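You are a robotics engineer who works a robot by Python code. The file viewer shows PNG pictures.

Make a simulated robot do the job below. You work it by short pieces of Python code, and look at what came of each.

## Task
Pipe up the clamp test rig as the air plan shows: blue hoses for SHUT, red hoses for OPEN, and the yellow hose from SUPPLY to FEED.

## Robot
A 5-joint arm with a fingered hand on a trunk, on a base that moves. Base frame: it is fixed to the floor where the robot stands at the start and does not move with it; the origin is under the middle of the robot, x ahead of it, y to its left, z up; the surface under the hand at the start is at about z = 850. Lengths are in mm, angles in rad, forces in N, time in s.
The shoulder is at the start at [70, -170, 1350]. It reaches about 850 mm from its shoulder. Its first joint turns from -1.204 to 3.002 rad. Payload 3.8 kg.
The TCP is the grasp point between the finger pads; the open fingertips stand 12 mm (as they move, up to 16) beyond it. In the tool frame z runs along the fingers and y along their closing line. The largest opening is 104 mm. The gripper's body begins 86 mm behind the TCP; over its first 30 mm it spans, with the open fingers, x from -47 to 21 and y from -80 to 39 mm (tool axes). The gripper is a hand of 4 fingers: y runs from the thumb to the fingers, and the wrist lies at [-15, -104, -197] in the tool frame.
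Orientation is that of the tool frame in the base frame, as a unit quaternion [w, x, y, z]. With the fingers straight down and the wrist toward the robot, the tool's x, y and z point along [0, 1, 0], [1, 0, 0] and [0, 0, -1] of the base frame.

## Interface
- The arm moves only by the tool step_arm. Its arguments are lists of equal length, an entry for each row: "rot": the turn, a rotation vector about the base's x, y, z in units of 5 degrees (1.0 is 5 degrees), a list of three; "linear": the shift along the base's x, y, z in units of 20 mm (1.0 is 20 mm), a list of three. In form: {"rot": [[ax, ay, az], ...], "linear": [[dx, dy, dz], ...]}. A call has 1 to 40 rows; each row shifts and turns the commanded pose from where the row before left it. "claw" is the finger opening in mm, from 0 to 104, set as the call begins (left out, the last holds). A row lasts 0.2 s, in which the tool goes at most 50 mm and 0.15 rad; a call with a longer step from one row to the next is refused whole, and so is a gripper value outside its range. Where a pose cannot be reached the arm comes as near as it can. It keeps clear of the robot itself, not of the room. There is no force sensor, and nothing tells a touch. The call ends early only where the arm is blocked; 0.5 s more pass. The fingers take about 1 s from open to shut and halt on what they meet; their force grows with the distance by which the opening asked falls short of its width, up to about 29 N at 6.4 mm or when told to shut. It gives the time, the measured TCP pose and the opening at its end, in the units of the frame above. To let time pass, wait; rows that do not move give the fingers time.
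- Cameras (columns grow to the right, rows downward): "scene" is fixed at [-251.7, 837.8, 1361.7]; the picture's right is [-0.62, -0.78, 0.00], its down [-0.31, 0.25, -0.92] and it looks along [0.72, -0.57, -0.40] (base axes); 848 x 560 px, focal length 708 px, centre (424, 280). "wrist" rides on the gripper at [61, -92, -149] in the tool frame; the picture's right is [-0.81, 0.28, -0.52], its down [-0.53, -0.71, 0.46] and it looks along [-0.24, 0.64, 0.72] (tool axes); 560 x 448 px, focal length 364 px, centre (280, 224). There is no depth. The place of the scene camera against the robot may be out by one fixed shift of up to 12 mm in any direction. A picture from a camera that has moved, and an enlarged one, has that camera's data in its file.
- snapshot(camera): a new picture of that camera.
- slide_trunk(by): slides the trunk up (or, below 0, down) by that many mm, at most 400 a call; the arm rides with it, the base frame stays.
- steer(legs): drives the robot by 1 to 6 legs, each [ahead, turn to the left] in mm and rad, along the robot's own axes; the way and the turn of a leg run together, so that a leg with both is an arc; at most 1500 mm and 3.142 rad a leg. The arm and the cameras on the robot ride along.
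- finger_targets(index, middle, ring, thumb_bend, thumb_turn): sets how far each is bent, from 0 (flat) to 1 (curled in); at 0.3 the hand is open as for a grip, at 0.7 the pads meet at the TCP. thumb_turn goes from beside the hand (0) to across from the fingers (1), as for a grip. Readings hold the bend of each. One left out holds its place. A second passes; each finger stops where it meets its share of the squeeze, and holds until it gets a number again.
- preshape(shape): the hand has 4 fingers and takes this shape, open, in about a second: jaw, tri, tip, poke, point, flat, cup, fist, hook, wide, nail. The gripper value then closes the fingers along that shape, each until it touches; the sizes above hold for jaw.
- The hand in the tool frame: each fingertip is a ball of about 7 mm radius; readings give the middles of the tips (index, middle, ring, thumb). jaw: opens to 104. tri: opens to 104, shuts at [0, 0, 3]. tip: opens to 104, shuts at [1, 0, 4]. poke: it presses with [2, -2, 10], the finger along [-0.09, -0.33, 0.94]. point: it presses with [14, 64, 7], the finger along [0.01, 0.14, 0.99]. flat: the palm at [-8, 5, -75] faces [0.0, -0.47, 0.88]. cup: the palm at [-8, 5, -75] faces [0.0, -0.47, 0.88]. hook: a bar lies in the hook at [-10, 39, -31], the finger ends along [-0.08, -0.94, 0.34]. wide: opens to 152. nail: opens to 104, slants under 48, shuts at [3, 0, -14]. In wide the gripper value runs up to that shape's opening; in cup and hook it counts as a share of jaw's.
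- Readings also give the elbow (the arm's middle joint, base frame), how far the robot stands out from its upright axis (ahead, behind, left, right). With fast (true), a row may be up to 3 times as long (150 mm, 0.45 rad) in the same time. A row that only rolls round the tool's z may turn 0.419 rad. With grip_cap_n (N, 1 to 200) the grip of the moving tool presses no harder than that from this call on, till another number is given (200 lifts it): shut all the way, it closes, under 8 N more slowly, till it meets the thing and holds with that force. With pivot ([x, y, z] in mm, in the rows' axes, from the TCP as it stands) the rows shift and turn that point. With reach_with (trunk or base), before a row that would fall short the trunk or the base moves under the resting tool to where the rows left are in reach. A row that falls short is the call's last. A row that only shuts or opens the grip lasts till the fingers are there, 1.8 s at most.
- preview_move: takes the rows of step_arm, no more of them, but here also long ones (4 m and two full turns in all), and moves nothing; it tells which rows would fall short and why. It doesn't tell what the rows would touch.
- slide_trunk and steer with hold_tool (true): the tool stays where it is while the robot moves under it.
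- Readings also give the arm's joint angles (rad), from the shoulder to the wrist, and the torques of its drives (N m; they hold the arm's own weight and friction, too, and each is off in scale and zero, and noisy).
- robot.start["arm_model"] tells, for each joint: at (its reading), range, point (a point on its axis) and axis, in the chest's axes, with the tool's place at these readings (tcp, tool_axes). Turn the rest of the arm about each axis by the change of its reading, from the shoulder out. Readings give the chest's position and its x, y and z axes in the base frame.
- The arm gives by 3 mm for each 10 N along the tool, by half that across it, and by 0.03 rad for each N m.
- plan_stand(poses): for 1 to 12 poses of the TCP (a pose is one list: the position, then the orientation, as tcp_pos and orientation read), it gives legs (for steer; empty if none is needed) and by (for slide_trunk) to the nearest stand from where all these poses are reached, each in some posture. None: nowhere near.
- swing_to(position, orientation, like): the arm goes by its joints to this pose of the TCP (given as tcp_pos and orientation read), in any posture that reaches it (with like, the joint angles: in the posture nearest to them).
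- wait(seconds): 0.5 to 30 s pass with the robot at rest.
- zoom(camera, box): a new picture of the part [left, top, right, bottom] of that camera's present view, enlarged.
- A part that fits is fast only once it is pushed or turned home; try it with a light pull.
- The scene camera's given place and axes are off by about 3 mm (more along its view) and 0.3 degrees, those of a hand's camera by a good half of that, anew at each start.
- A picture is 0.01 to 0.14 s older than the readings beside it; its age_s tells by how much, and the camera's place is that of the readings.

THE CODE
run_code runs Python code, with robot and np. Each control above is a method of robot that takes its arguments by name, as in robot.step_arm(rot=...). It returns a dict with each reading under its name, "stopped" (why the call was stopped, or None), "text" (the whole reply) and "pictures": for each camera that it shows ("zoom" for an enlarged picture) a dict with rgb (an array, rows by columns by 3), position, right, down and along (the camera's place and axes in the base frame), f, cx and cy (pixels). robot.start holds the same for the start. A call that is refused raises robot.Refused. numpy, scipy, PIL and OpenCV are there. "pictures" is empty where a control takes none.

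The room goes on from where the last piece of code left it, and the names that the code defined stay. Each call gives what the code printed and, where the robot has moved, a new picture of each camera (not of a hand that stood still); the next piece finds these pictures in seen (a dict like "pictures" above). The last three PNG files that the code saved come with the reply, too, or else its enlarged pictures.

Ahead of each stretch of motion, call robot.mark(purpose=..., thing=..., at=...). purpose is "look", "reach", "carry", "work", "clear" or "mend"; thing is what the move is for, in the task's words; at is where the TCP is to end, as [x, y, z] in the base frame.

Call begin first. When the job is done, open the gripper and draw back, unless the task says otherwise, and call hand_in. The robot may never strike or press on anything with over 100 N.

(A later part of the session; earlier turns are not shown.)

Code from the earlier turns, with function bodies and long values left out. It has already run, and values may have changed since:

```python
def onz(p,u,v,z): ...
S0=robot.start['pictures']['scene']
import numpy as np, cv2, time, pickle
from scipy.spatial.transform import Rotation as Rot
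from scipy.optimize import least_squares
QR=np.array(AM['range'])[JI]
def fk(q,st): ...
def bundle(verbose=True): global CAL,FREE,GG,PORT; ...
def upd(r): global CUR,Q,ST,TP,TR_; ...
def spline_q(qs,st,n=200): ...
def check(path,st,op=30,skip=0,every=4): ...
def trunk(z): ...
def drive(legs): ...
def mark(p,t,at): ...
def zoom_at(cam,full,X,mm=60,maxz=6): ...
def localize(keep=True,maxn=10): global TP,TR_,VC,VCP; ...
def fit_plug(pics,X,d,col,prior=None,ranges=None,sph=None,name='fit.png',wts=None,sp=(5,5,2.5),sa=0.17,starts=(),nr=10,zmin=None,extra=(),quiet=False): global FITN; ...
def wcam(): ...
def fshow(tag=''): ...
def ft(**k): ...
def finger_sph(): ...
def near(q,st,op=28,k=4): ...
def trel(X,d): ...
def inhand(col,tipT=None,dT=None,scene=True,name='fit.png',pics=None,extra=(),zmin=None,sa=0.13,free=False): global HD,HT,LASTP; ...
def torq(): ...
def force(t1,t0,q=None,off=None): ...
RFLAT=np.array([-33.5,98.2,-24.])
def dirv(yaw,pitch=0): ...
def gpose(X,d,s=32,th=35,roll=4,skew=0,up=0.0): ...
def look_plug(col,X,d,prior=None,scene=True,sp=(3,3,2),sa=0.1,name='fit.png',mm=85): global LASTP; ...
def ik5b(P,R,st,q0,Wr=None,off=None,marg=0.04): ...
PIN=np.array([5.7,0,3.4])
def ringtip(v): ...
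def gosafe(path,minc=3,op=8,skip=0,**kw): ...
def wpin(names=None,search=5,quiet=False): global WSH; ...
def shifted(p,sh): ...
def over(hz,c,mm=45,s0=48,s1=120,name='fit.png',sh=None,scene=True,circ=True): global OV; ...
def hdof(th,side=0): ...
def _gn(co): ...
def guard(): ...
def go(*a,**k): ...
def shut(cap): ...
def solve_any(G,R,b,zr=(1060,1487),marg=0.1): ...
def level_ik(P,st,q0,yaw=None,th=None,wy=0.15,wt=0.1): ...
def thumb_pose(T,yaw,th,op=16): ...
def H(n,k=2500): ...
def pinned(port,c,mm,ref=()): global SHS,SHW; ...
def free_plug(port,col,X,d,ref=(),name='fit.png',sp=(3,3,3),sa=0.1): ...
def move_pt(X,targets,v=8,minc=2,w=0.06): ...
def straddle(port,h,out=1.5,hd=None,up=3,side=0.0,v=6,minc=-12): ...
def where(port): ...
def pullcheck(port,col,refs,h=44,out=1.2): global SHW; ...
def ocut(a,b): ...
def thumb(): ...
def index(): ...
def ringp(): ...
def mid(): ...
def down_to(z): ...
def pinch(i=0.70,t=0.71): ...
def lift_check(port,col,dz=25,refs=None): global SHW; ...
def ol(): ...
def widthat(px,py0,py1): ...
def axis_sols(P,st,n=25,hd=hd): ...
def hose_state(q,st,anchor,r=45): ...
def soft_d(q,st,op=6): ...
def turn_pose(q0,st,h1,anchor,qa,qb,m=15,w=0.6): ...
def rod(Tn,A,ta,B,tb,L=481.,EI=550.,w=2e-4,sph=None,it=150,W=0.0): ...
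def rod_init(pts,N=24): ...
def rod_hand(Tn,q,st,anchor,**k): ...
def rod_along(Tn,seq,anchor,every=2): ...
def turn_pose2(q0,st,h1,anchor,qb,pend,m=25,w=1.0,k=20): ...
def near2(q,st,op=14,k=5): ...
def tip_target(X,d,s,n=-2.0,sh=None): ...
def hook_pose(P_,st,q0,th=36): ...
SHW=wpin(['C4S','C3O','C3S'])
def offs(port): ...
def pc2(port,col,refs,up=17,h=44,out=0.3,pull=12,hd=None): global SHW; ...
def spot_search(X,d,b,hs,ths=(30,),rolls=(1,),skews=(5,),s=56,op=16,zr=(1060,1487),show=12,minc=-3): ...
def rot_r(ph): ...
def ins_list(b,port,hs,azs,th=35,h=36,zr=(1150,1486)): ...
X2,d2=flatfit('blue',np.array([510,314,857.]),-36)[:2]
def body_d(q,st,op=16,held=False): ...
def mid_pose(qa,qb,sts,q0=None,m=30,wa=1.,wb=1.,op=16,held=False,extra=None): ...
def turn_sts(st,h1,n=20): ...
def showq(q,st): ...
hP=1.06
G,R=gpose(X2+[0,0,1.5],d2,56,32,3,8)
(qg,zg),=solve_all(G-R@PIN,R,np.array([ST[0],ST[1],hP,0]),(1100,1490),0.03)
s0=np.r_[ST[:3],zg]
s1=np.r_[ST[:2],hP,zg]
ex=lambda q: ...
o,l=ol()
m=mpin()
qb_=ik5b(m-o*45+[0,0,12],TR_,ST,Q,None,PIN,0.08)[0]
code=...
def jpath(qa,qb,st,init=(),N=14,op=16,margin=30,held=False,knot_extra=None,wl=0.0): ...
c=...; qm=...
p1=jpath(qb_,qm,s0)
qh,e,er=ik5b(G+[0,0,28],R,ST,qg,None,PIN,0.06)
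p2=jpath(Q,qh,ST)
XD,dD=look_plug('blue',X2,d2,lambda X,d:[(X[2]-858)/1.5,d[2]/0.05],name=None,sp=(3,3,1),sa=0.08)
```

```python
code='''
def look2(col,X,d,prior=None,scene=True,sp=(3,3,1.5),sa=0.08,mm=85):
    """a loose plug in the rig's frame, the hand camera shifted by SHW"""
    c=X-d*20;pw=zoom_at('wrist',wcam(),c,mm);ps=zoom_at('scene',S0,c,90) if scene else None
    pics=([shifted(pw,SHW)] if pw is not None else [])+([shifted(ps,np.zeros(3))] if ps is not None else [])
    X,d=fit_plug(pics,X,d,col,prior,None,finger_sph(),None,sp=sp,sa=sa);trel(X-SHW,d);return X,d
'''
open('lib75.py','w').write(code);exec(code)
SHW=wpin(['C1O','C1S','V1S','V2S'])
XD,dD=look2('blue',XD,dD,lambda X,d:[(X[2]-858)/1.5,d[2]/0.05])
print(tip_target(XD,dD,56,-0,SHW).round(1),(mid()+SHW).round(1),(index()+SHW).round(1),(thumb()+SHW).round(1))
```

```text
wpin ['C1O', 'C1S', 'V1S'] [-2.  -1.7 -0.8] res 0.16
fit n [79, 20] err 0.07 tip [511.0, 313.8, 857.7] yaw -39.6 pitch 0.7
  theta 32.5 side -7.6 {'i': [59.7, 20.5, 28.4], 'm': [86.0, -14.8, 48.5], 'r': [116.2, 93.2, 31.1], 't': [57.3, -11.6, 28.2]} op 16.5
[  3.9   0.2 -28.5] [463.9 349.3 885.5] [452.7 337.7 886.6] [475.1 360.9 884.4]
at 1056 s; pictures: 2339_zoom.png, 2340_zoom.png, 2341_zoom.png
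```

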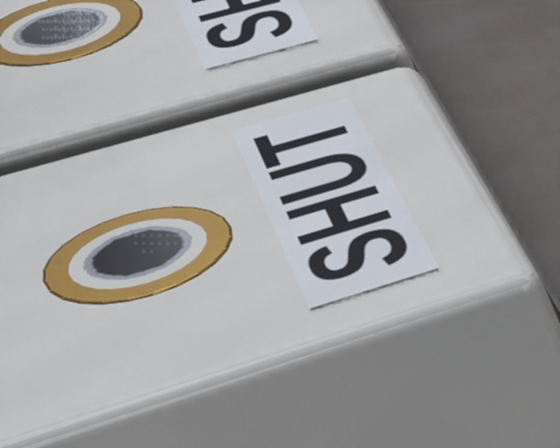

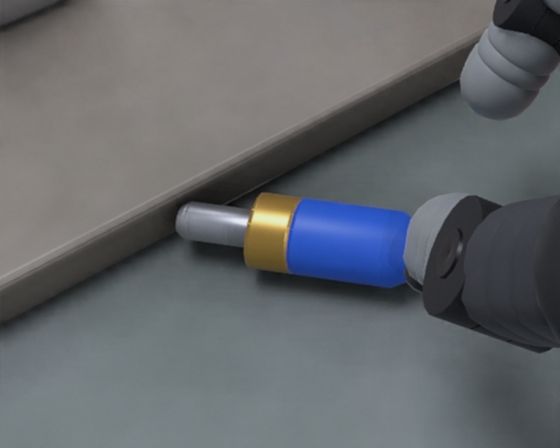

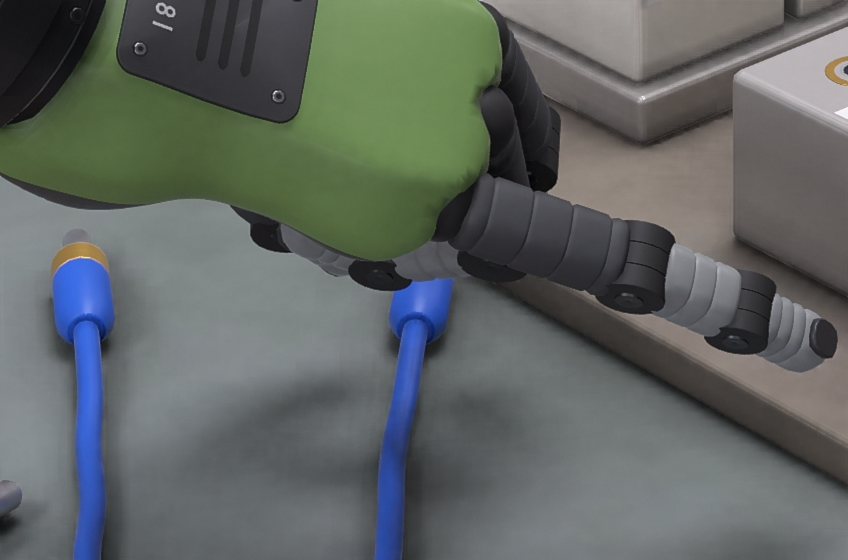

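```python
print((ringp()+SHW).round(1));dp=tip_target(XD,dD,56,0,SHW);dp[2]=859.3-(mid()+SHW)[2]
t,R_,_,_=fk(Q,ST);offm=TR_.T@(mid()-TP);RING=np.array(CUR['fingertips'][2])
for ro,sk in ((3,8),(5,8),(7,8),(5,12)):
    Rg=gpose(XD,dirv(-39.6,0),56,32,ro,sk)[1]
    q,e,er=ik5b(mid()+SHW+dp,Rg,ST,Q,None,offm,0.05);t2,R2,_,_=fk(q,ST);T=np.array(CUR['fingertips'])@R2.T+t2;dT_=R2.T@dD
    print(ro,sk,q.round(2),round(e,2),er.round(1),T[[0,2,3]].round(1).tolist(),[(a[0],a[1],round(a[2],1)) for a in near(q,ST,16,3)])
```

```text
[363.  318.  893.3]
3 8 [ 0.23  0.41  0.76 -1.8  -2.91] 0.0 [-0.5 -0.1  0.2] [[456.5, 338.0, 860.2], [366.6, 319.1, 867.1], [479.1, 361.0, 858.4]] [('ttip', 'table', 0.5), ('itip', 'table', 2.1), ('rtip', 'plate', 6.4)]
5 8 [ 0.26  0.41  0.7  -1.79 -2.92] 0.01 [-1.6 -0.3  0.6] [[456.5, 338.1, 860.6], [366.7, 319.9, 869.9], [479.1, 360.9, 858.1]] [('ttip', 'table', 0.1), ('itip', 'table', 2.4), ('rtip', 'plate', 8.1)]
7 8 [ 0.29  0.41  0.65 -1.79 -2.94] 0.01 [-2.7 -0.3  1. ] [[456.4, 338.2, 860.9], [366.8, 320.6, 872.4], [479.2, 360.8, 857.7]] [('ttip', 'table', -0.2), ('itip', 'table', 2.7), ('rtip', 'plate', 9.9)]
5 12 [ 0.33  0.41  0.57 -1.76 -2.89] 0.0 [-0.6 -0.   0.2] [[455.8, 338.9, 860.7], [365.0, 326.4, 869.6], [479.8, 360.2, 857.9]] [('ttip', 'table', -0.0), ('itip', 'table', 2.6), ('rtip', 'table', 10.1)]
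at 1056 s; pictures: none, as the robot has not moved
```

```python
code='''
def move_mid(dp,Rg=None,v=9,n=2,marg=0.05,maxe=0.5,show=True):
    """the middle of the two tips shifts by dp; the hand turns toward Rg"""
    t,R_,_,_=fk(Q,ST);offm=TR_.T@(mid()-TP);p0=t+R_@offm;Rg=R_ if Rg is None else Rg;rv=Rot.from_matrix(Rg@R_.T).as_rotvec();qs=[Q]
    for u in np.linspace(0,1,n+1)[1:]:
        w=min(1,u*1.5);q,e,er=ik5b(p0+np.array([dp[0]*w,dp[1]*w,dp[2]*u]),Rot.from_rotvec(rv*w).as_matrix()@R_,ST,qs[-1],None,offm,marg);qs.append(q);assert e<maxe,e
    if show: print('err',er.round(1),[(a[0],a[1],round(a[2],1)) for a in near(q,ST,16,2)])
    return go(spline_q(qs,ST),v=v,w=0.06,acc=4,v1=3,quiet=True)
'''
open('lib76.py','w').write(code);exec(code)
dp[2]=860.0-(mid()+SHW)[2];move_mid(dp,gpose(XD,dirv(-39.6,0),56,32,2,8)[1])
SHW=wpin(['C1O','C1S','V1S','V2S']);XD,dD=look2('blue',XD,dD,lambda X,d:[(X[2]-858)/1.5,d[2]/0.05],scene=False);print((index()+SHW).round(1),(thumb()+SHW).round(1))
PP=over(lambda s:(XD-dD*s,),XD-dD*50,mm=45,s0=0,s1=120,sh=SHW)
```

```text
err [ 0.1  0.  -0. ] [('ttip', 'table', 2.8), ('itip', 'table', 4.0)]
wpin ['C1O', 'C1S'] [-1.5 -0.6  0.1] res 0.08
fit n [80] err 0.05 tip [511.2, 315.2, 859.1] yaw -40.1 pitch -0.2
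  theta 32.1 side -7.2 {'i': [56.1, 16.9, 3.2], 'm': [82.5, -18.3, 23.5], 'r': [112.1, 89.9, 6.2], 't': [53.9, -15.3, 3.0]} op 16.5
[457.5 338.6 863.1] [479.8 361.7 861.7]
at 1058 s; pictures: scene, wrist, fit.png
```

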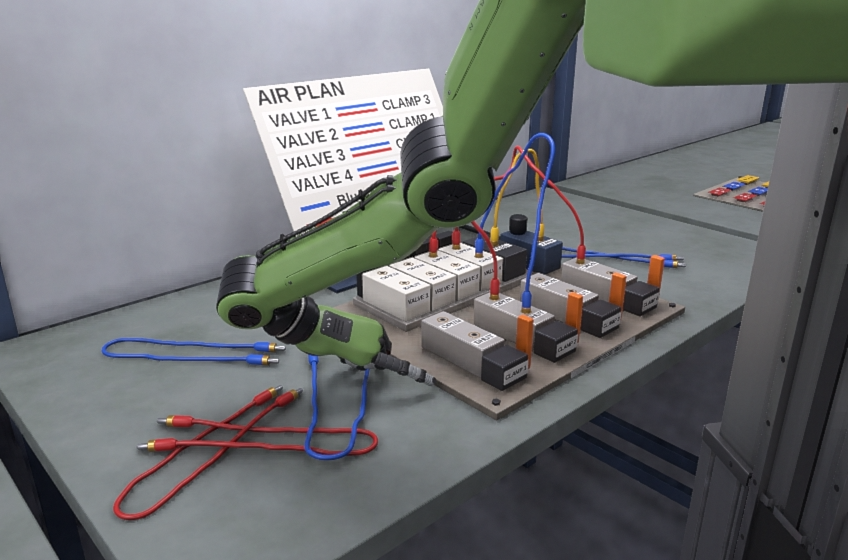

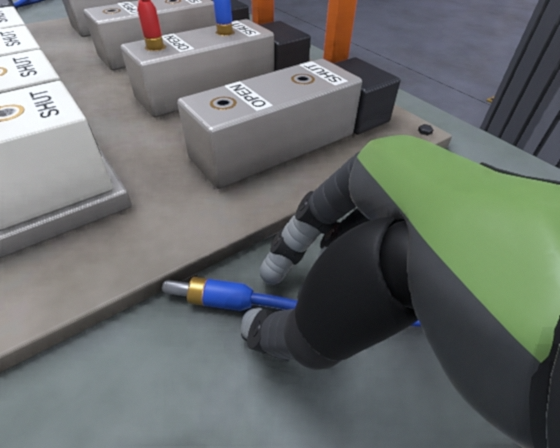

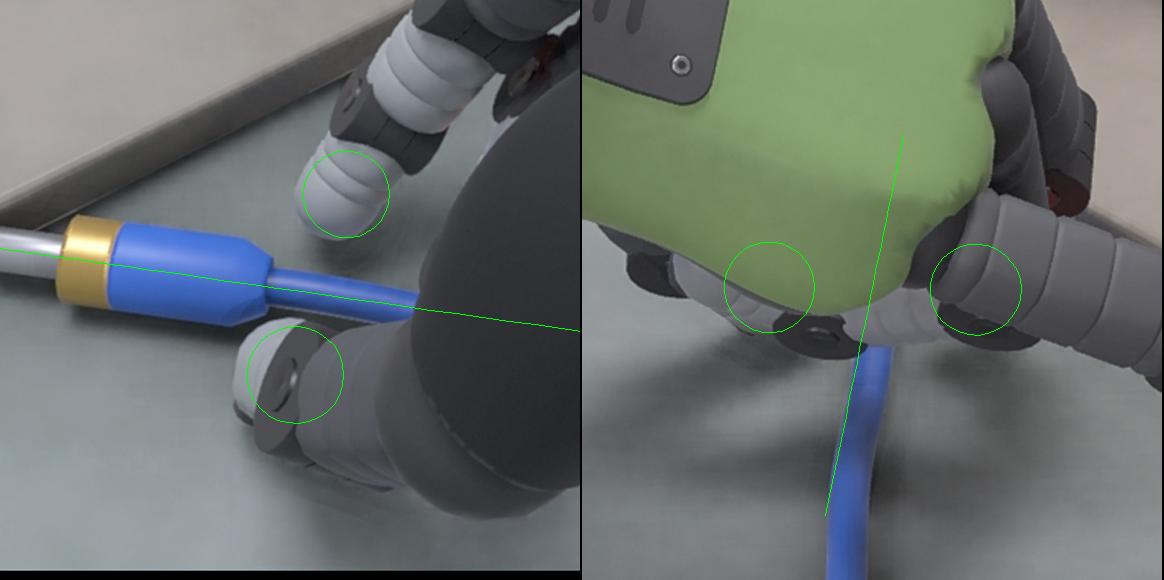

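```python
move_mid(np.array([-0.8,0.3,-3.4]),n=1,v=5);print((index()+SHW).round(1),(thumb()+SHW).round(1))
ok=pinch(0.70,0.71);fshow()
PP=over(lambda s:(XD-dD*s,),XD-dD*50,mm=45,s0=0,s1=120,sh=SHW)
```

```text
err [-0.2 -0.1  0.1] [('ttip', 'table', 0.3), ('itip', 'table', 1.5)]
[455.9 340.5 859.4] [479.7 362.1 859.5]
{'index': 0.7, 'thumb_bend': 0.71, 'thumb_turn': 0.965} t 1060.0 fingers op 2.1 bend [0.64, 0.86, 0.0, 0.76, 0.98] [[7.4, 11.0, 5.4], [-9.2, -14.2, -29.6], [-31.8, 96.9, -23.4], [7.1, -5.7, 3.1]] 
   pinch op 2.3 apart 16.9
 t 1060.5 fingers op 2.3 bend [0.64, 0.86, 0.0, 0.76, 0.98] [[7.4, 11.0, 5.4], [-9.2, -14.2, -29.6], [-31.8, 96.9, -23.4], [7.1, -5.7, 3.1]]
at 1060 s; pictures: scene, wrist, fit.png
```

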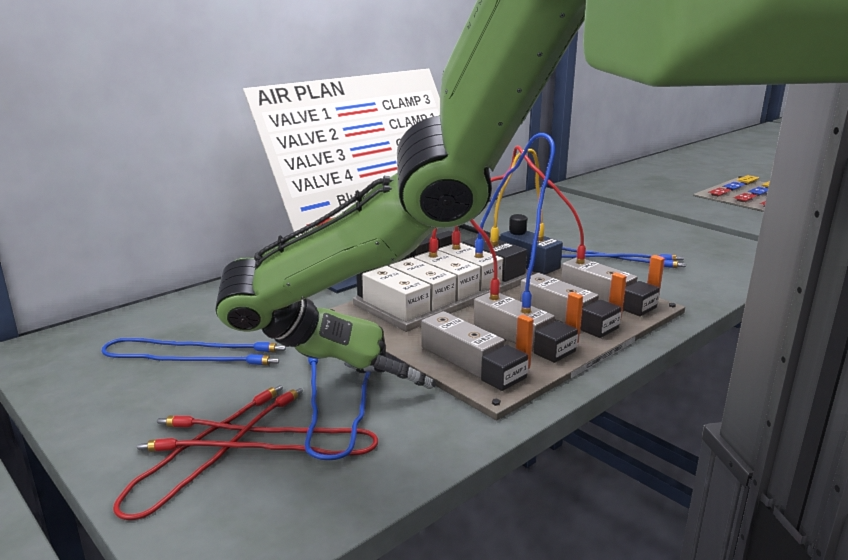

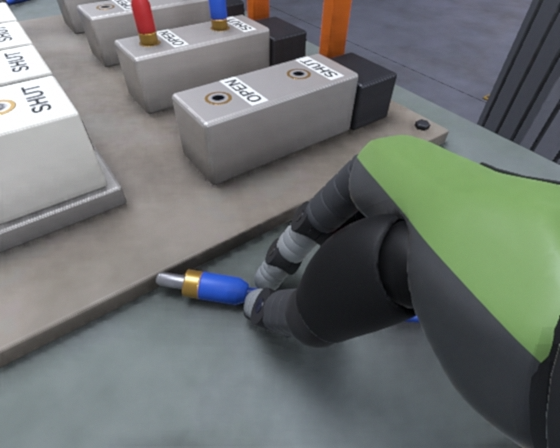

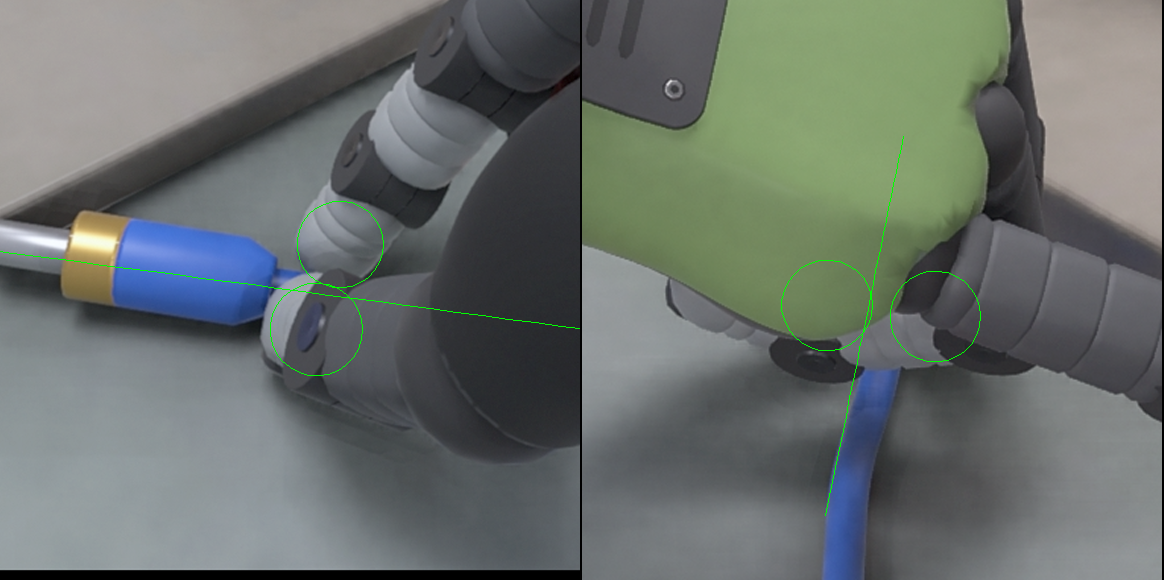

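```python
ft(index=0.645,thumb_bend=0.66,thumb_turn=0.965);upd(robot.wait(seconds=0.5));t0=torq()
SHW=wpin(['C1O','C1S','V1S','V2S']);XD,dD=look2('blue',XD,dD,lambda X,d:[(X[2]-858)/1.0,d[2]/0.05],scene=False);print((index()+SHW).round(1),(thumb()+SHW).round(1));fshow()
PP=over(lambda s:(XD-dD*s,),XD-dD*50,mm=32,s0=0,s1=120,sh=SHW)
```

```text
{'index': 0.645, 'thumb_bend': 0.66, 'thumb_turn': 0.965} t 1061.7 fingers op 28.3 bend [0.64, 0.86, 0.0, 0.64, 1.0] [[6.4, 15.0, 4.3], [-9.2, -14.2, -29.6], [-31.8, 96.9, -23.4], [4.0, -28.2, 6.7]] 
wpin ['C1O', 'C1S'] [-1.3 -1.5  1.9] res 0.06
fit n [80] err 0.05 tip [512.8, 314.1, 858.7] yaw -39.9 pitch -0.3
  theta 32.9 side -8.2 {'i': [58.5, 11.3, 5.4], 'm': [85.5, -22.1, 25.4], 'r': [116.9, 85.6, 7.9], 't': [53.2, -31.5, 2.3]} op 28.0
[460.7 343.  864.6] [492.2 372.4 860.8]
 t 1062.2 fingers op 28.0 bend [0.64, 0.86, 0.0, 0.64, 0.99] [[6.4, 15.0, 4.3], [-9.2, -14.2, -29.6], [-31.8, 96.9, -23.4], [4.0, -28.1, 6.4]]
at 1062 s; pictures: scene, wrist, fit.png
```

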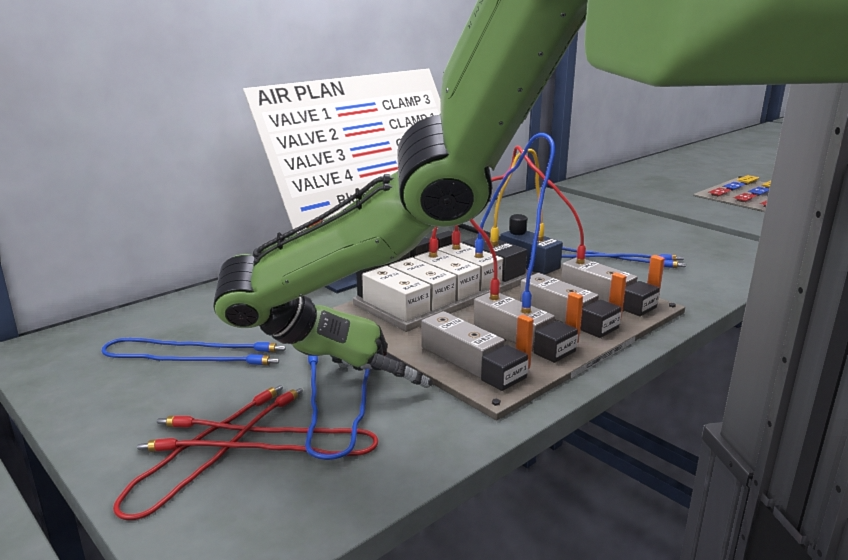

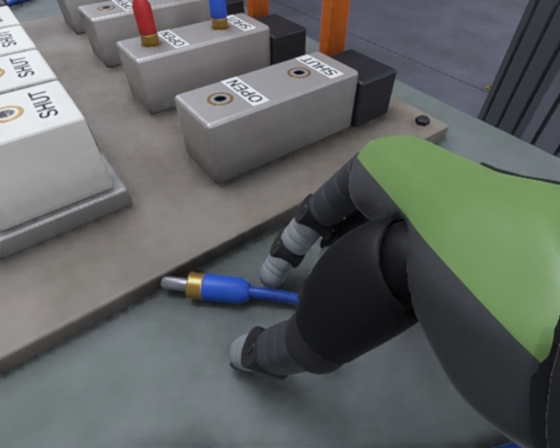

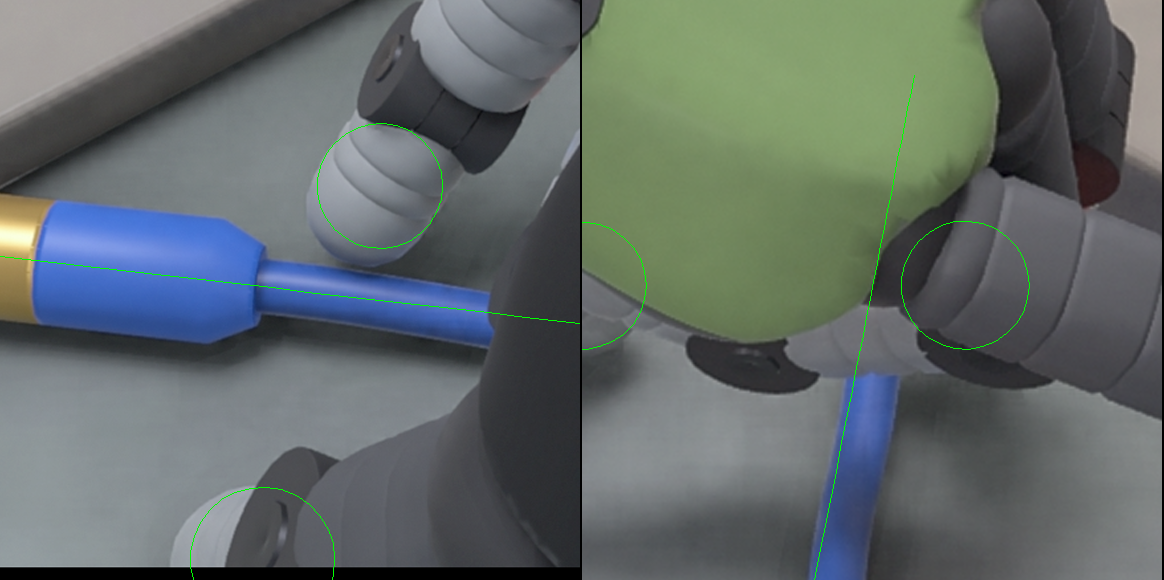

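```python
move_mid(np.array([0,0,1.5]),n=1,v=5,show=False);ft(index=0.655,thumb_bend=0.668,thumb_turn=0.965);upd(robot.wait(seconds=0.5));fshow();print(force(torq(),t0)[0])
SHW=wpin(['C1O','C1S','V1S','V2S']);XD,dD=look2('blue',XD,dD,lambda X,d:[(X[2]-858)/1.0,d[2]/0.05],scene=False);print((index()+SHW).round(1),(thumb()+SHW).round(1))
PP=over(lambda s:(XD-dD*s,),XD-dD*50,mm=32,s0=0,s1=120,sh=SHW)
```

```text
{'index': 0.655, 'thumb_bend': 0.668, 'thumb_turn': 0.965} t 1064.2 fingers op 11.7 bend [0.64, 0.86, 0.0, 0.65, 0.99] [[5.8, 13.1, 3.5], [-9.2, -14.2, -29.6], [-31.8, 96.9, -23.4], [4.4, -13.5, 2.3]] 
 t 1064.7 fingers op 11.1 bend [0.64, 0.86, 0.0, 0.67, 0.99] [[5.8, 13.1, 3.5], [-9.2, -14.2, -29.6], [-31.8, 96.9, -23.4], [5.2, -12.3, 2.6]] 
[ -6.7   1.3 -10.7]
wpin ['C1O', 'C1S'] [-1.7 -1.3  1. ] res 0.09
fit n [81] err 0.05 tip [512.3, 314.1, 858.9] yaw -40.1 pitch -0.3
  theta 32.3 side -7.8 {'i': [58.8, 13.6, 2.6], 'm': [85.2, -17.6, 22.5], 'r': [115.9, 90.4, 5.2], 't': [56.4, -11.7, 3.0]} op 11.1
[458.6 341.6 862.3] [476.7 359.4 861.9]
at 1065 s; pictures: scene, wrist, fit.png
```

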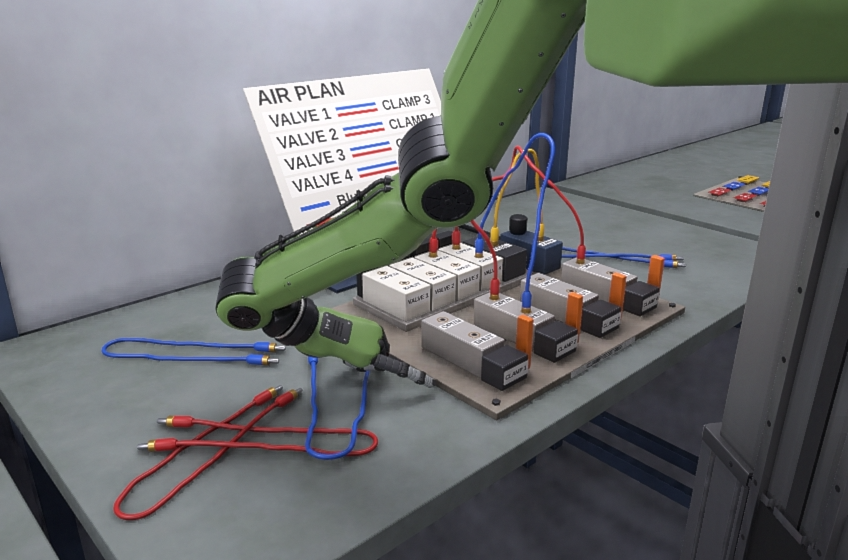

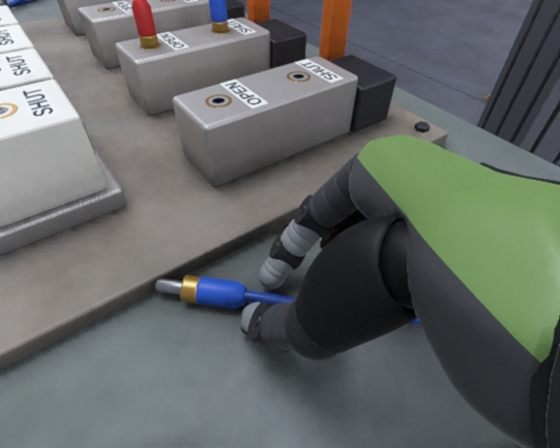

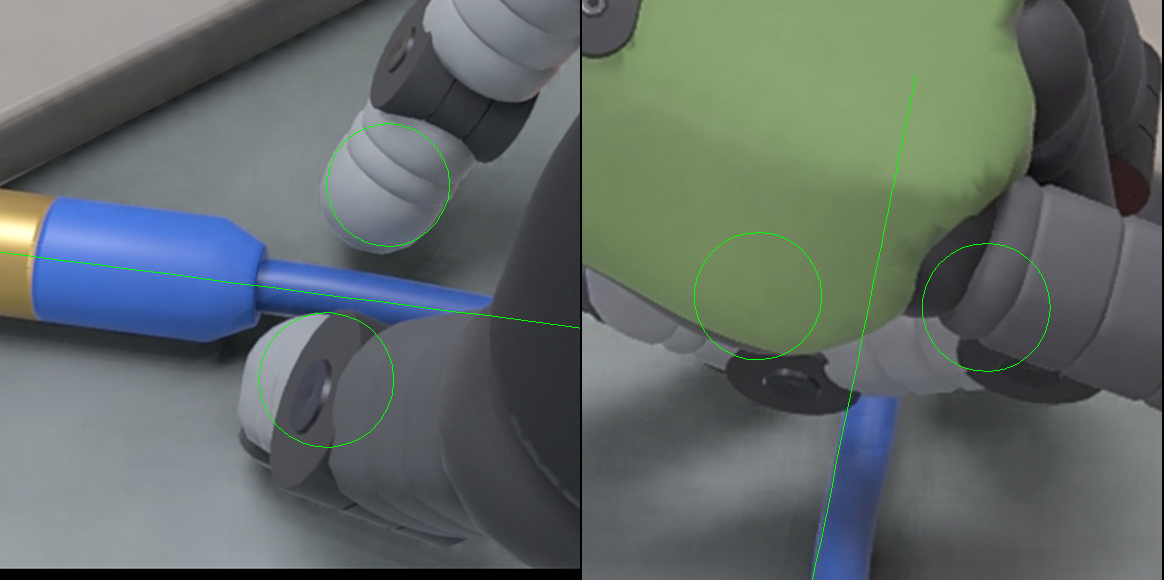

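```python
ok=pinch(0.695,0.705);fshow()
print(CUR['opening'])
if CUR['opening']>1.5:
    mark('carry','blue hose plug to CLAMP 4 SHUT',PORT['C4S']+[0,0,48])
    move_mid(np.array([-2,2,28.]),v=8);fshow()
    HT=TR_.T@(XD+[0,0,26]-TP);HD=TR_.T@dD
    X,d=inhand('blue',free=True,name=None,scene=False)
PP=over(lambda s:(X-d*s,),X-d*60,mm=55,s0=0,s1=120,sh=SHW*0)
```

```text
{'index': 0.695, 'thumb_bend': 0.705, 'thumb_turn': 0.965} t 1066.0 fingers op 2.2 bend [0.66, 0.86, 0.0, 0.69, 1.0] [[6.4, 10.3, 5.0], [-9.2, -14.2, -29.6], [-31.8, 96.9, -23.4], [3.8, -5.8, 2.3]] 
   pinch op 2.2 apart 15.7
 t 1066.5 fingers op 2.2 bend [0.65, 0.86, 0.0, 0.72, 1.0] [[5.9, 10.9, 4.8], [-9.2, -14.2, -29.6], [-31.8, 96.9, -23.4], [4.3, -4.4, 1.5]] 
2.2
err [ 1.5  0.5 -0.8] [('rtip', 'plate', 27.5), ('ttip', 'table', 29.2)]
 t 1068.1 fingers op 1.7 bend [0.65, 0.86, 0.0, 0.73, 1.0] [[5.9, 10.9, 4.8], [-10.2, -14.8, -29.6], [-31.8, 96.9, -23.4], [4.3, -4.4, 1.5]] 
t 1068.1 n [66] tip [512.0, 316.0, 878.6] yaw/pitch -36 -4.6 | theta 38.0 side -10.6 op 1.7 s/y/deep {'i': [59.0, 6.5, -5.1], 'm': [87.6, -26.6, -19.0], 'r': [121.1, 82.1, -11.9], 't': [59.4, -9.3, -5.1]}
at 1068 s; pictures: scene, wrist, fit.png
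```

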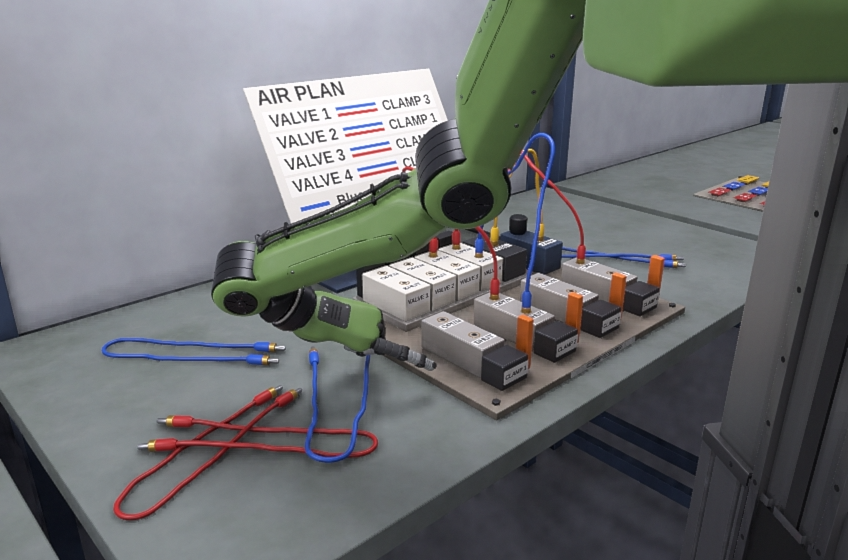

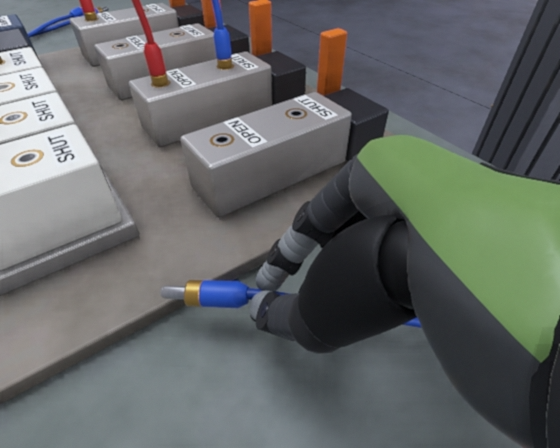

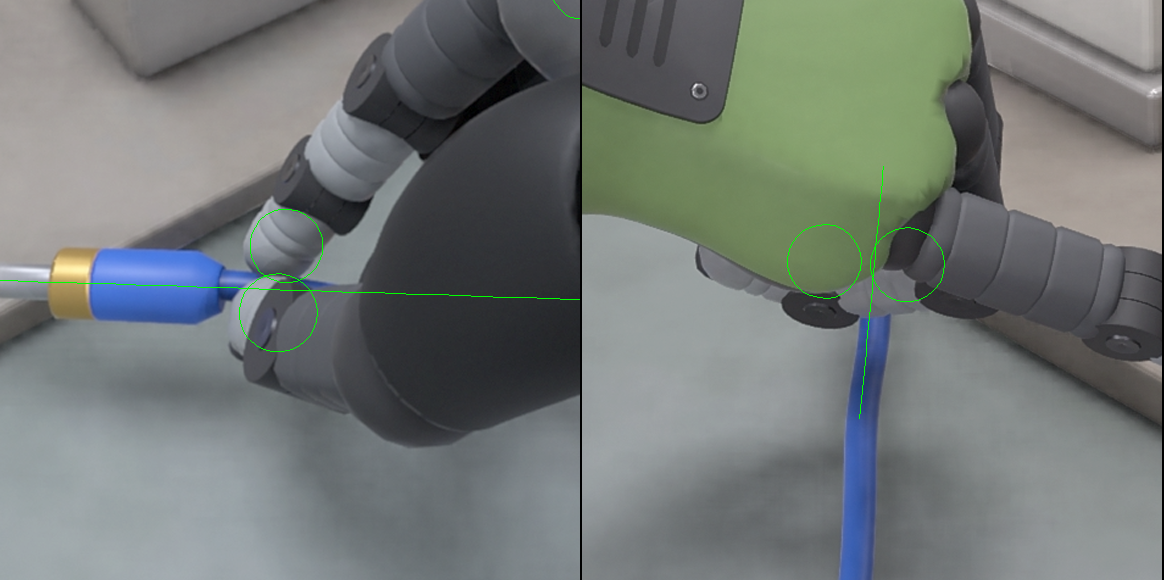

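```python
ft(ring=0.755);upd(robot.wait(seconds=0.7));fshow();RING=ringtip(0.755)
X,d=inhand('blue',free=True,name=None,scene=False);PP=over(lambda s:(X-d*s,),X-d*60,mm=55,s0=0,s1=120)
```

```text
{'ring': 0.755} t 1069.3 fingers op 1.6 bend [0.65, 0.86, 0.39, 0.73, 1.0] [[5.9, 10.9, 4.8], [-10.2, -12.8, -29.3], [-32.4, 46.3, 2.1], [4.3, -4.4, 1.5]] 
 t 1070.1 fingers op 1.6 bend [0.65, 0.86, 0.71, 0.72, 1.0] [[5.9, 10.9, 4.8], [-10.2, -12.8, -29.3], [-28.1, 7.8, -3.6], [2.7, -5.0, 2.0]] 
t 1070.1 n [62] tip [496.3, 307.1, 866.3] yaw/pitch -55 -17.5 | theta 51.9 side 7.4 op 1.6 s/y/deep {'i': [55.5, 8.2, -4.1], 'm': [95.0, -10.1, -13.5], 'r': [83.3, 7.6, 17.4], 't': [61.7, -7.0, -4.1]}
at 1071 s; pictures: scene, wrist, fit.png
```

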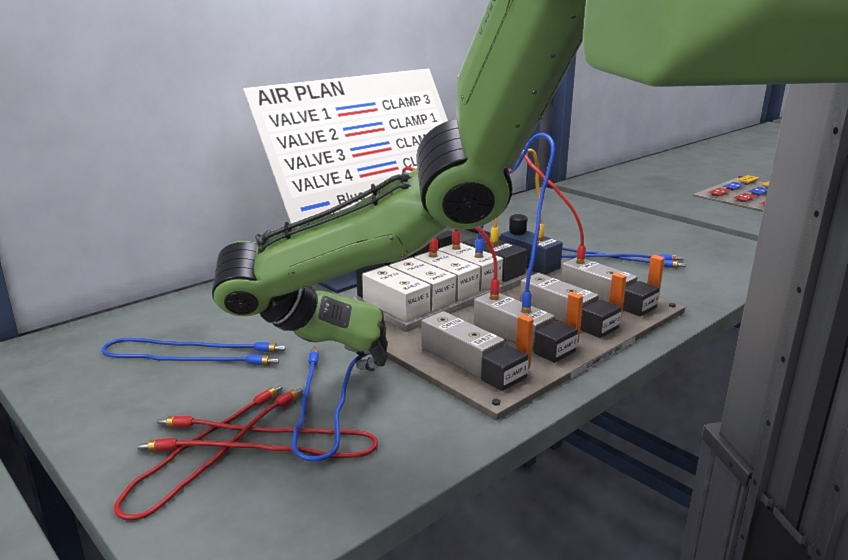

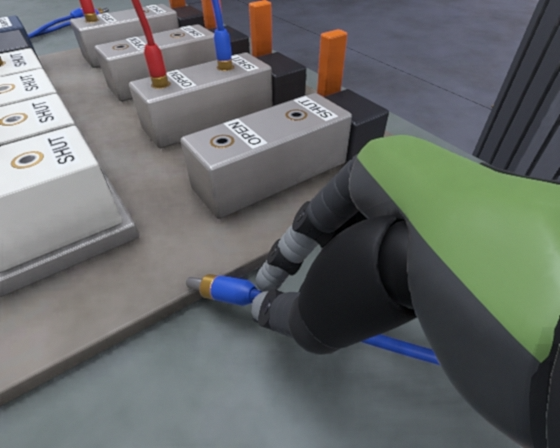

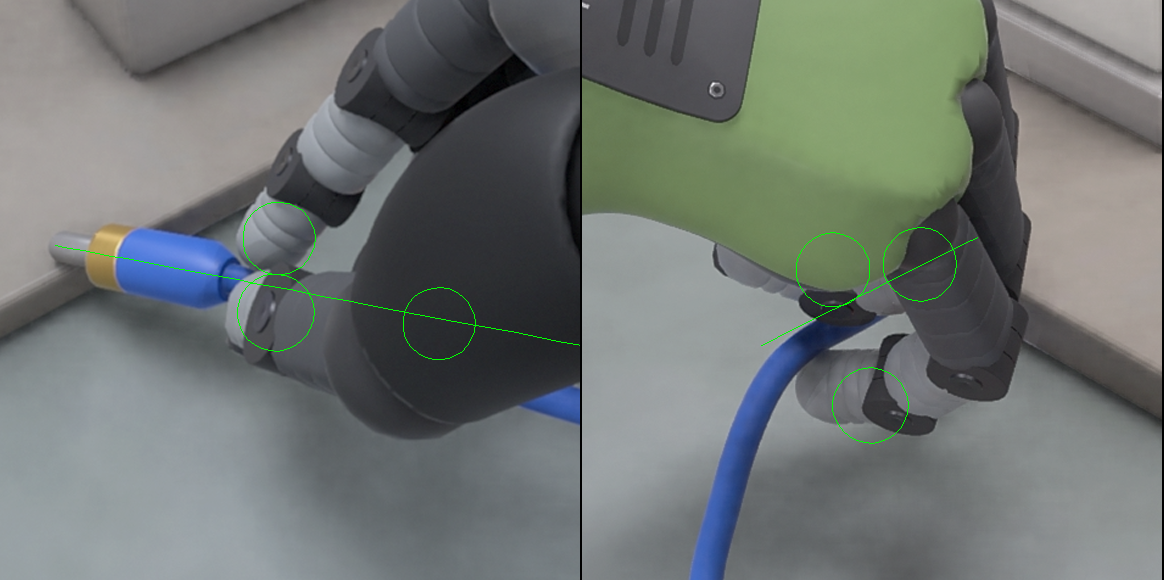

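```python
ft(ring=0.6);upd(robot.wait(seconds=0.5));fshow()
X,d=inhand('blue',free=True,name=None,scene=False);PP=over(lambda s:(X-d*s,),X-d*70,mm=55,s0=0,s1=120)
```

```text
{'ring': 0.6} t 1071.5 fingers op 0.0 bend [0.67, 0.86, 0.6, 0.72, 1.0] [[5.5, 8.9, 4.8], [-10.2, -12.8, -29.3], [-27.4, 20.6, 0.2], [3.8, -2.7, 2.4]] 
 t 1072.0 fingers op 0.0 bend [0.67, 0.86, 0.6, 0.72, 1.0] [[5.5, 8.9, 4.8], [-10.2, -12.8, -29.3], [-27.4, 20.6, 0.2], [3.8, -2.7, 2.4]] 
t 1072.0 n [14] tip [497.4, 322.7, 859.5] yaw/pitch -50 -58.6 | theta 87.6 side -0.8 op 0.0 s/y/deep {'i': [45.6, 6.6, -22.3], 'm': [78.8, -17.9, -35.8], 'r': [49.0, 13.1, -56.8], 't': [47.8, -5.1, -22.3]}
at 1072 s; pictures: scene, wrist, fit.png
```

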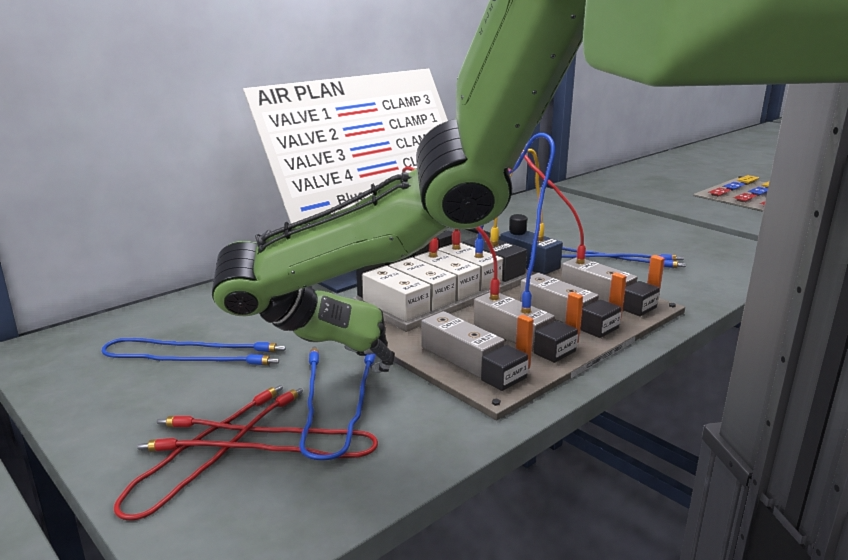

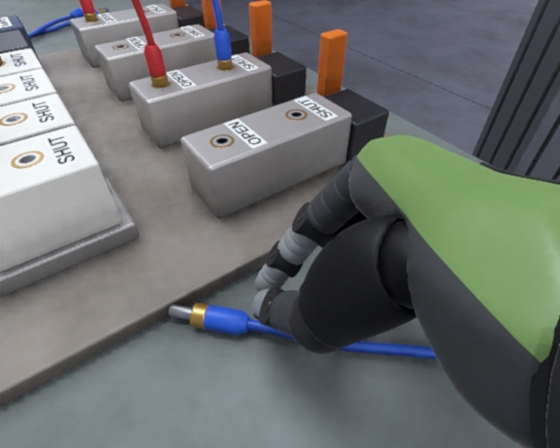

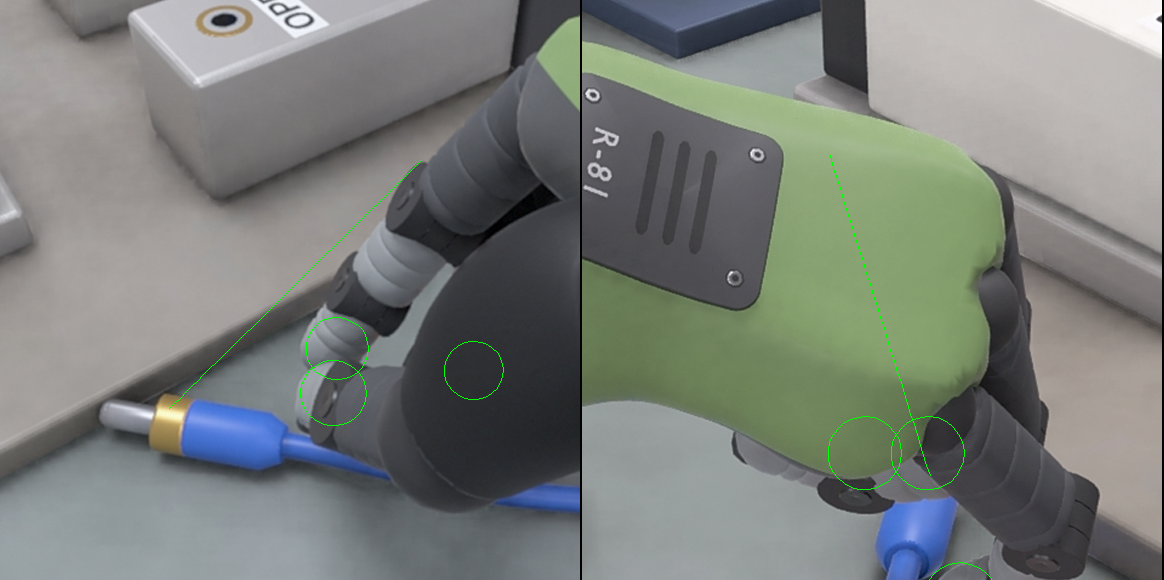

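```python
SHW=wpin(['C1O','C1S','V1S','V2S'])
XD,dD=look2('blue',np.array([512,316,858.]),dirv(-38,0),lambda X,d:[(X[2]-858)/0.7,d[2]/0.04])
PP=over(lambda s:(XD-dD*s,),XD-dD*40,mm=55,s0=0,s1=120,sh=SHW)
w=shifted(wcam(),SHW);print([onz(w,u,v,863).round(1) for u,v in ((10,383),(100,338),(170,303),(250,265))] if True else 0)
```

```text
wpin ['C1O', 'C1S', 'V1S', 'V2S'] [-2.1 -0.9  0.5] res 0.16
fit n [81, 21] err 0.05 tip [509.5, 312.5, 857.6] yaw -42.2 pitch 0.6
  theta 33.0 side -4.6 {'i': [58.7, 9.9, 31.0], 'm': [88.6, -14.3, 51.1], 'r': [89.7, 19.1, 17.0], 't': [60.5, -1.9, 32.1]} op 0.0
[array([590.5, 316.2, 863. ]), array([547.6, 314.2, 863. ]), array([508.2, 312.3, 863. ]), array([455.7, 311.2, 863. ])]
at 1072 s; pictures: fit.png
```

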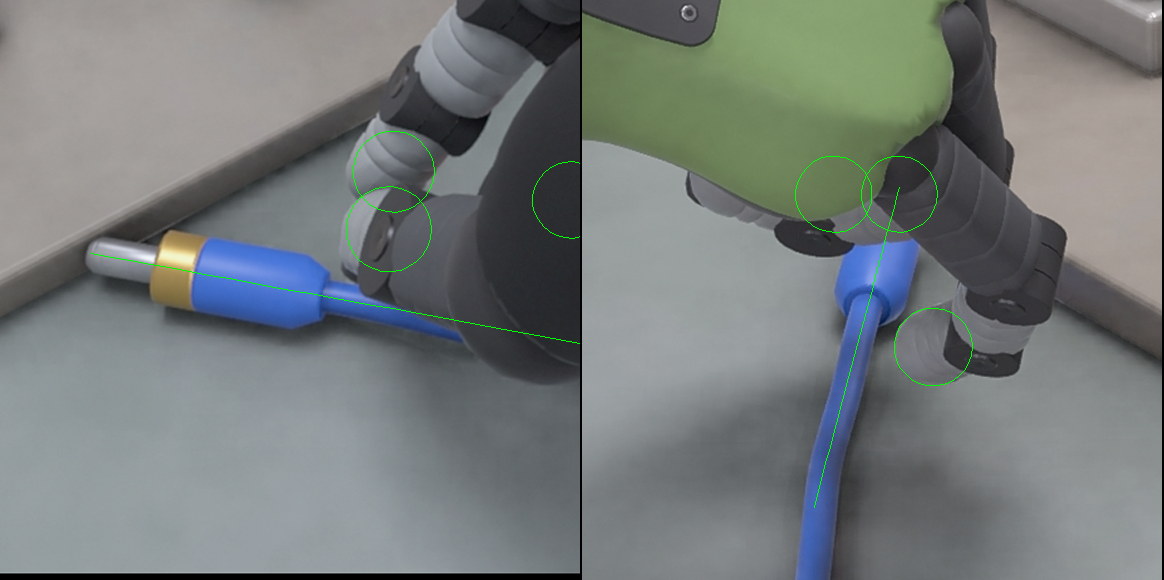

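```python
mark('mend','blue hose plug that slipped',XD-dD*56)
ft(index=0.645,thumb_bend=0.662,thumb_turn=0.965,ring=0.0);upd(robot.wait(seconds=0.8));fshow();RING=np.array(CUR['fingertips'][2])
dp=tip_target(XD,dD,56,0,SHW);dp[2]=861.0-(mid()+SHW)[2];t0=torq()
move_mid(dp,gpose(XD,dirv(-42.2,0),56,30,3,8)[1])
SHW=wpin(['C1O','C1S','V1S','V2S']);XD,dD=look2('blue',XD,dD,lambda X,d:[(X[2]-858)/0.7,d[2]/0.04],scene=False);print((index()+SHW).round(1),(thumb()+SHW).round(1),force(torq(),t0)[0]);fshow()
PP=over(lambda s:(XD-dD*s,),XD-dD*50,mm=32,s0=0,s1=120,sh=SHW)
```

```text
{'index': 0.645, 'thumb_bend': 0.662, 'thumb_turn': 0.965, 'ring': 0.0} t 1073.3 fingers op 13.2 bend [0.65, 0.86, 0.18, 0.67, 0.99] [[5.8, 15.3, 4.5], [-9.0, -14.1, -29.9], [-31.1, 76.4, -8.0], [4.1, -12.9, 4.4]] 
 t 1074.1 fingers op 13.2 bend [0.65, 0.86, 0.0, 0.67, 0.99] [[5.8, 15.3, 4.5], [-9.0, -14.1, -29.9], [-33.3, 96.6, -23.1], [4.1, -12.9, 4.4]] 
err [ 1.9  0.3 -0.7] [('ttip', 'table', 1.7), ('itip', 'table', 3.9)]
wpin ['C1O', 'C1S'] [-0.5 -1.2  0.8] res 0.07
fit n [79] err 0.06 tip [509.7, 313.2, 858.6] yaw -42.8 pitch -0.4
  theta 31.9 side -6.9 {'i': [56.7, 14.8, 2.3], 'm': [83.7, -18.1, 23.7], 'r': [113.0, 90.6, 6.2], 't': [55.6, -13.5, 3.6]} op 12.6
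[458.3 341.1 862.3] [478.3 361.1 861.6] [0.4 0.2 0.9]
 t 1075.5 fingers op 12.6 bend [0.65, 0.86, 0.0, 0.67, 0.99] [[5.8, 15.3, 4.5], [-9.0, -14.1, -29.9], [-32.0, 97.3, -23.6], [4.5, -12.9, 2.2]]
at 1075 s; pictures: scene, wrist, fit.png
```

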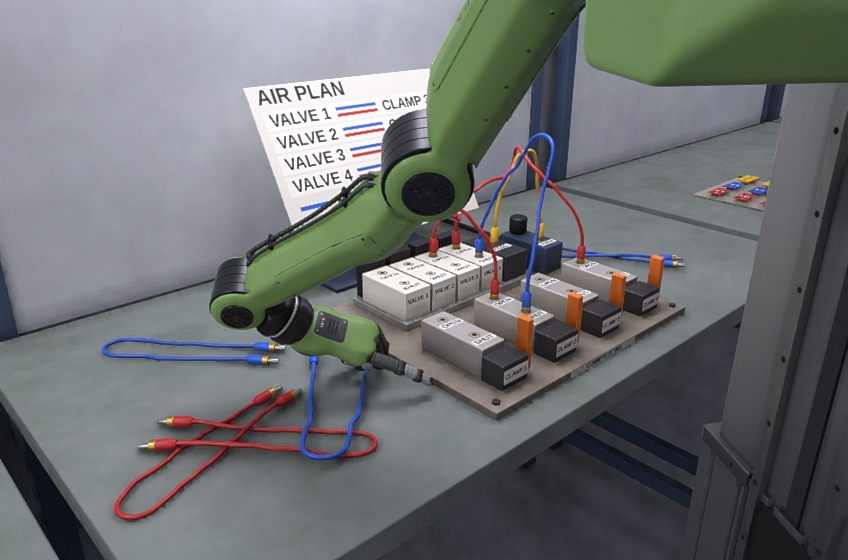

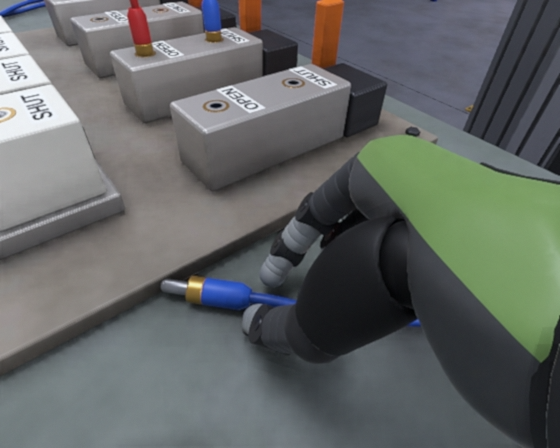

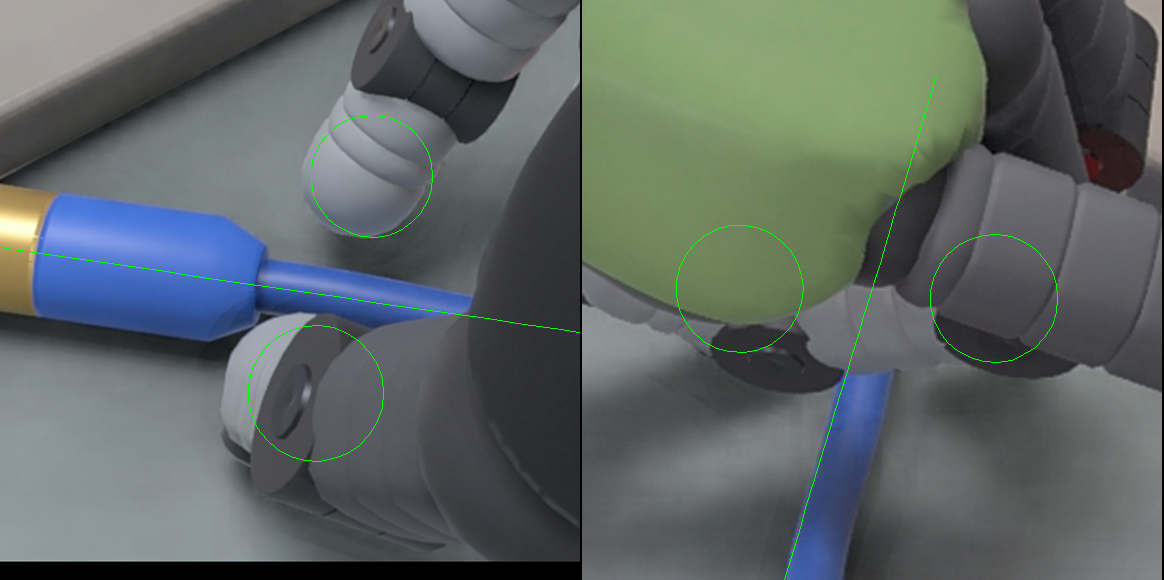

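```python
move_mid(np.array([0,0,-1.1]),n=1,v=5,show=False);print(force(torq(),t0)[0],(index()+SHW).round(1),(thumb()+SHW).round(1))
ok=pinch(0.71,0.695);fshow();print(force(torq(),t0)[0])
PP=over(lambda s:(XD-dD*s,),XD-dD*50,mm=32,s0=0,s1=120,sh=SHW)
```

```text
[-0.6  1.   2. ] [459.  341.4 862.6] [479.  361.4 861.9]
{'index': 0.71, 'thumb_bend': 0.695, 'thumb_turn': 0.965} t 1077.5 fingers op 0.6 bend [0.7, 0.86, 0.0, 0.69, 0.99] [[6.2, 6.2, 4.1], [-9.0, -14.1, -29.9], [-32.0, 97.3, -23.6], [5.5, -8.6, 2.9]] 
   pinch op 0.2 apart 14.4
 t 1078.2 fingers op 0.2 bend [0.7, 0.86, 0.0, 0.69, 0.99] [[6.2, 5.8, 2.8], [-9.0, -14.1, -29.9], [-32.0, 97.3, -23.6], [5.5, -8.6, 2.9]] 
[-0.7 -0.1  0.6]
at 1078 s; pictures: scene, wrist, fit.png
```

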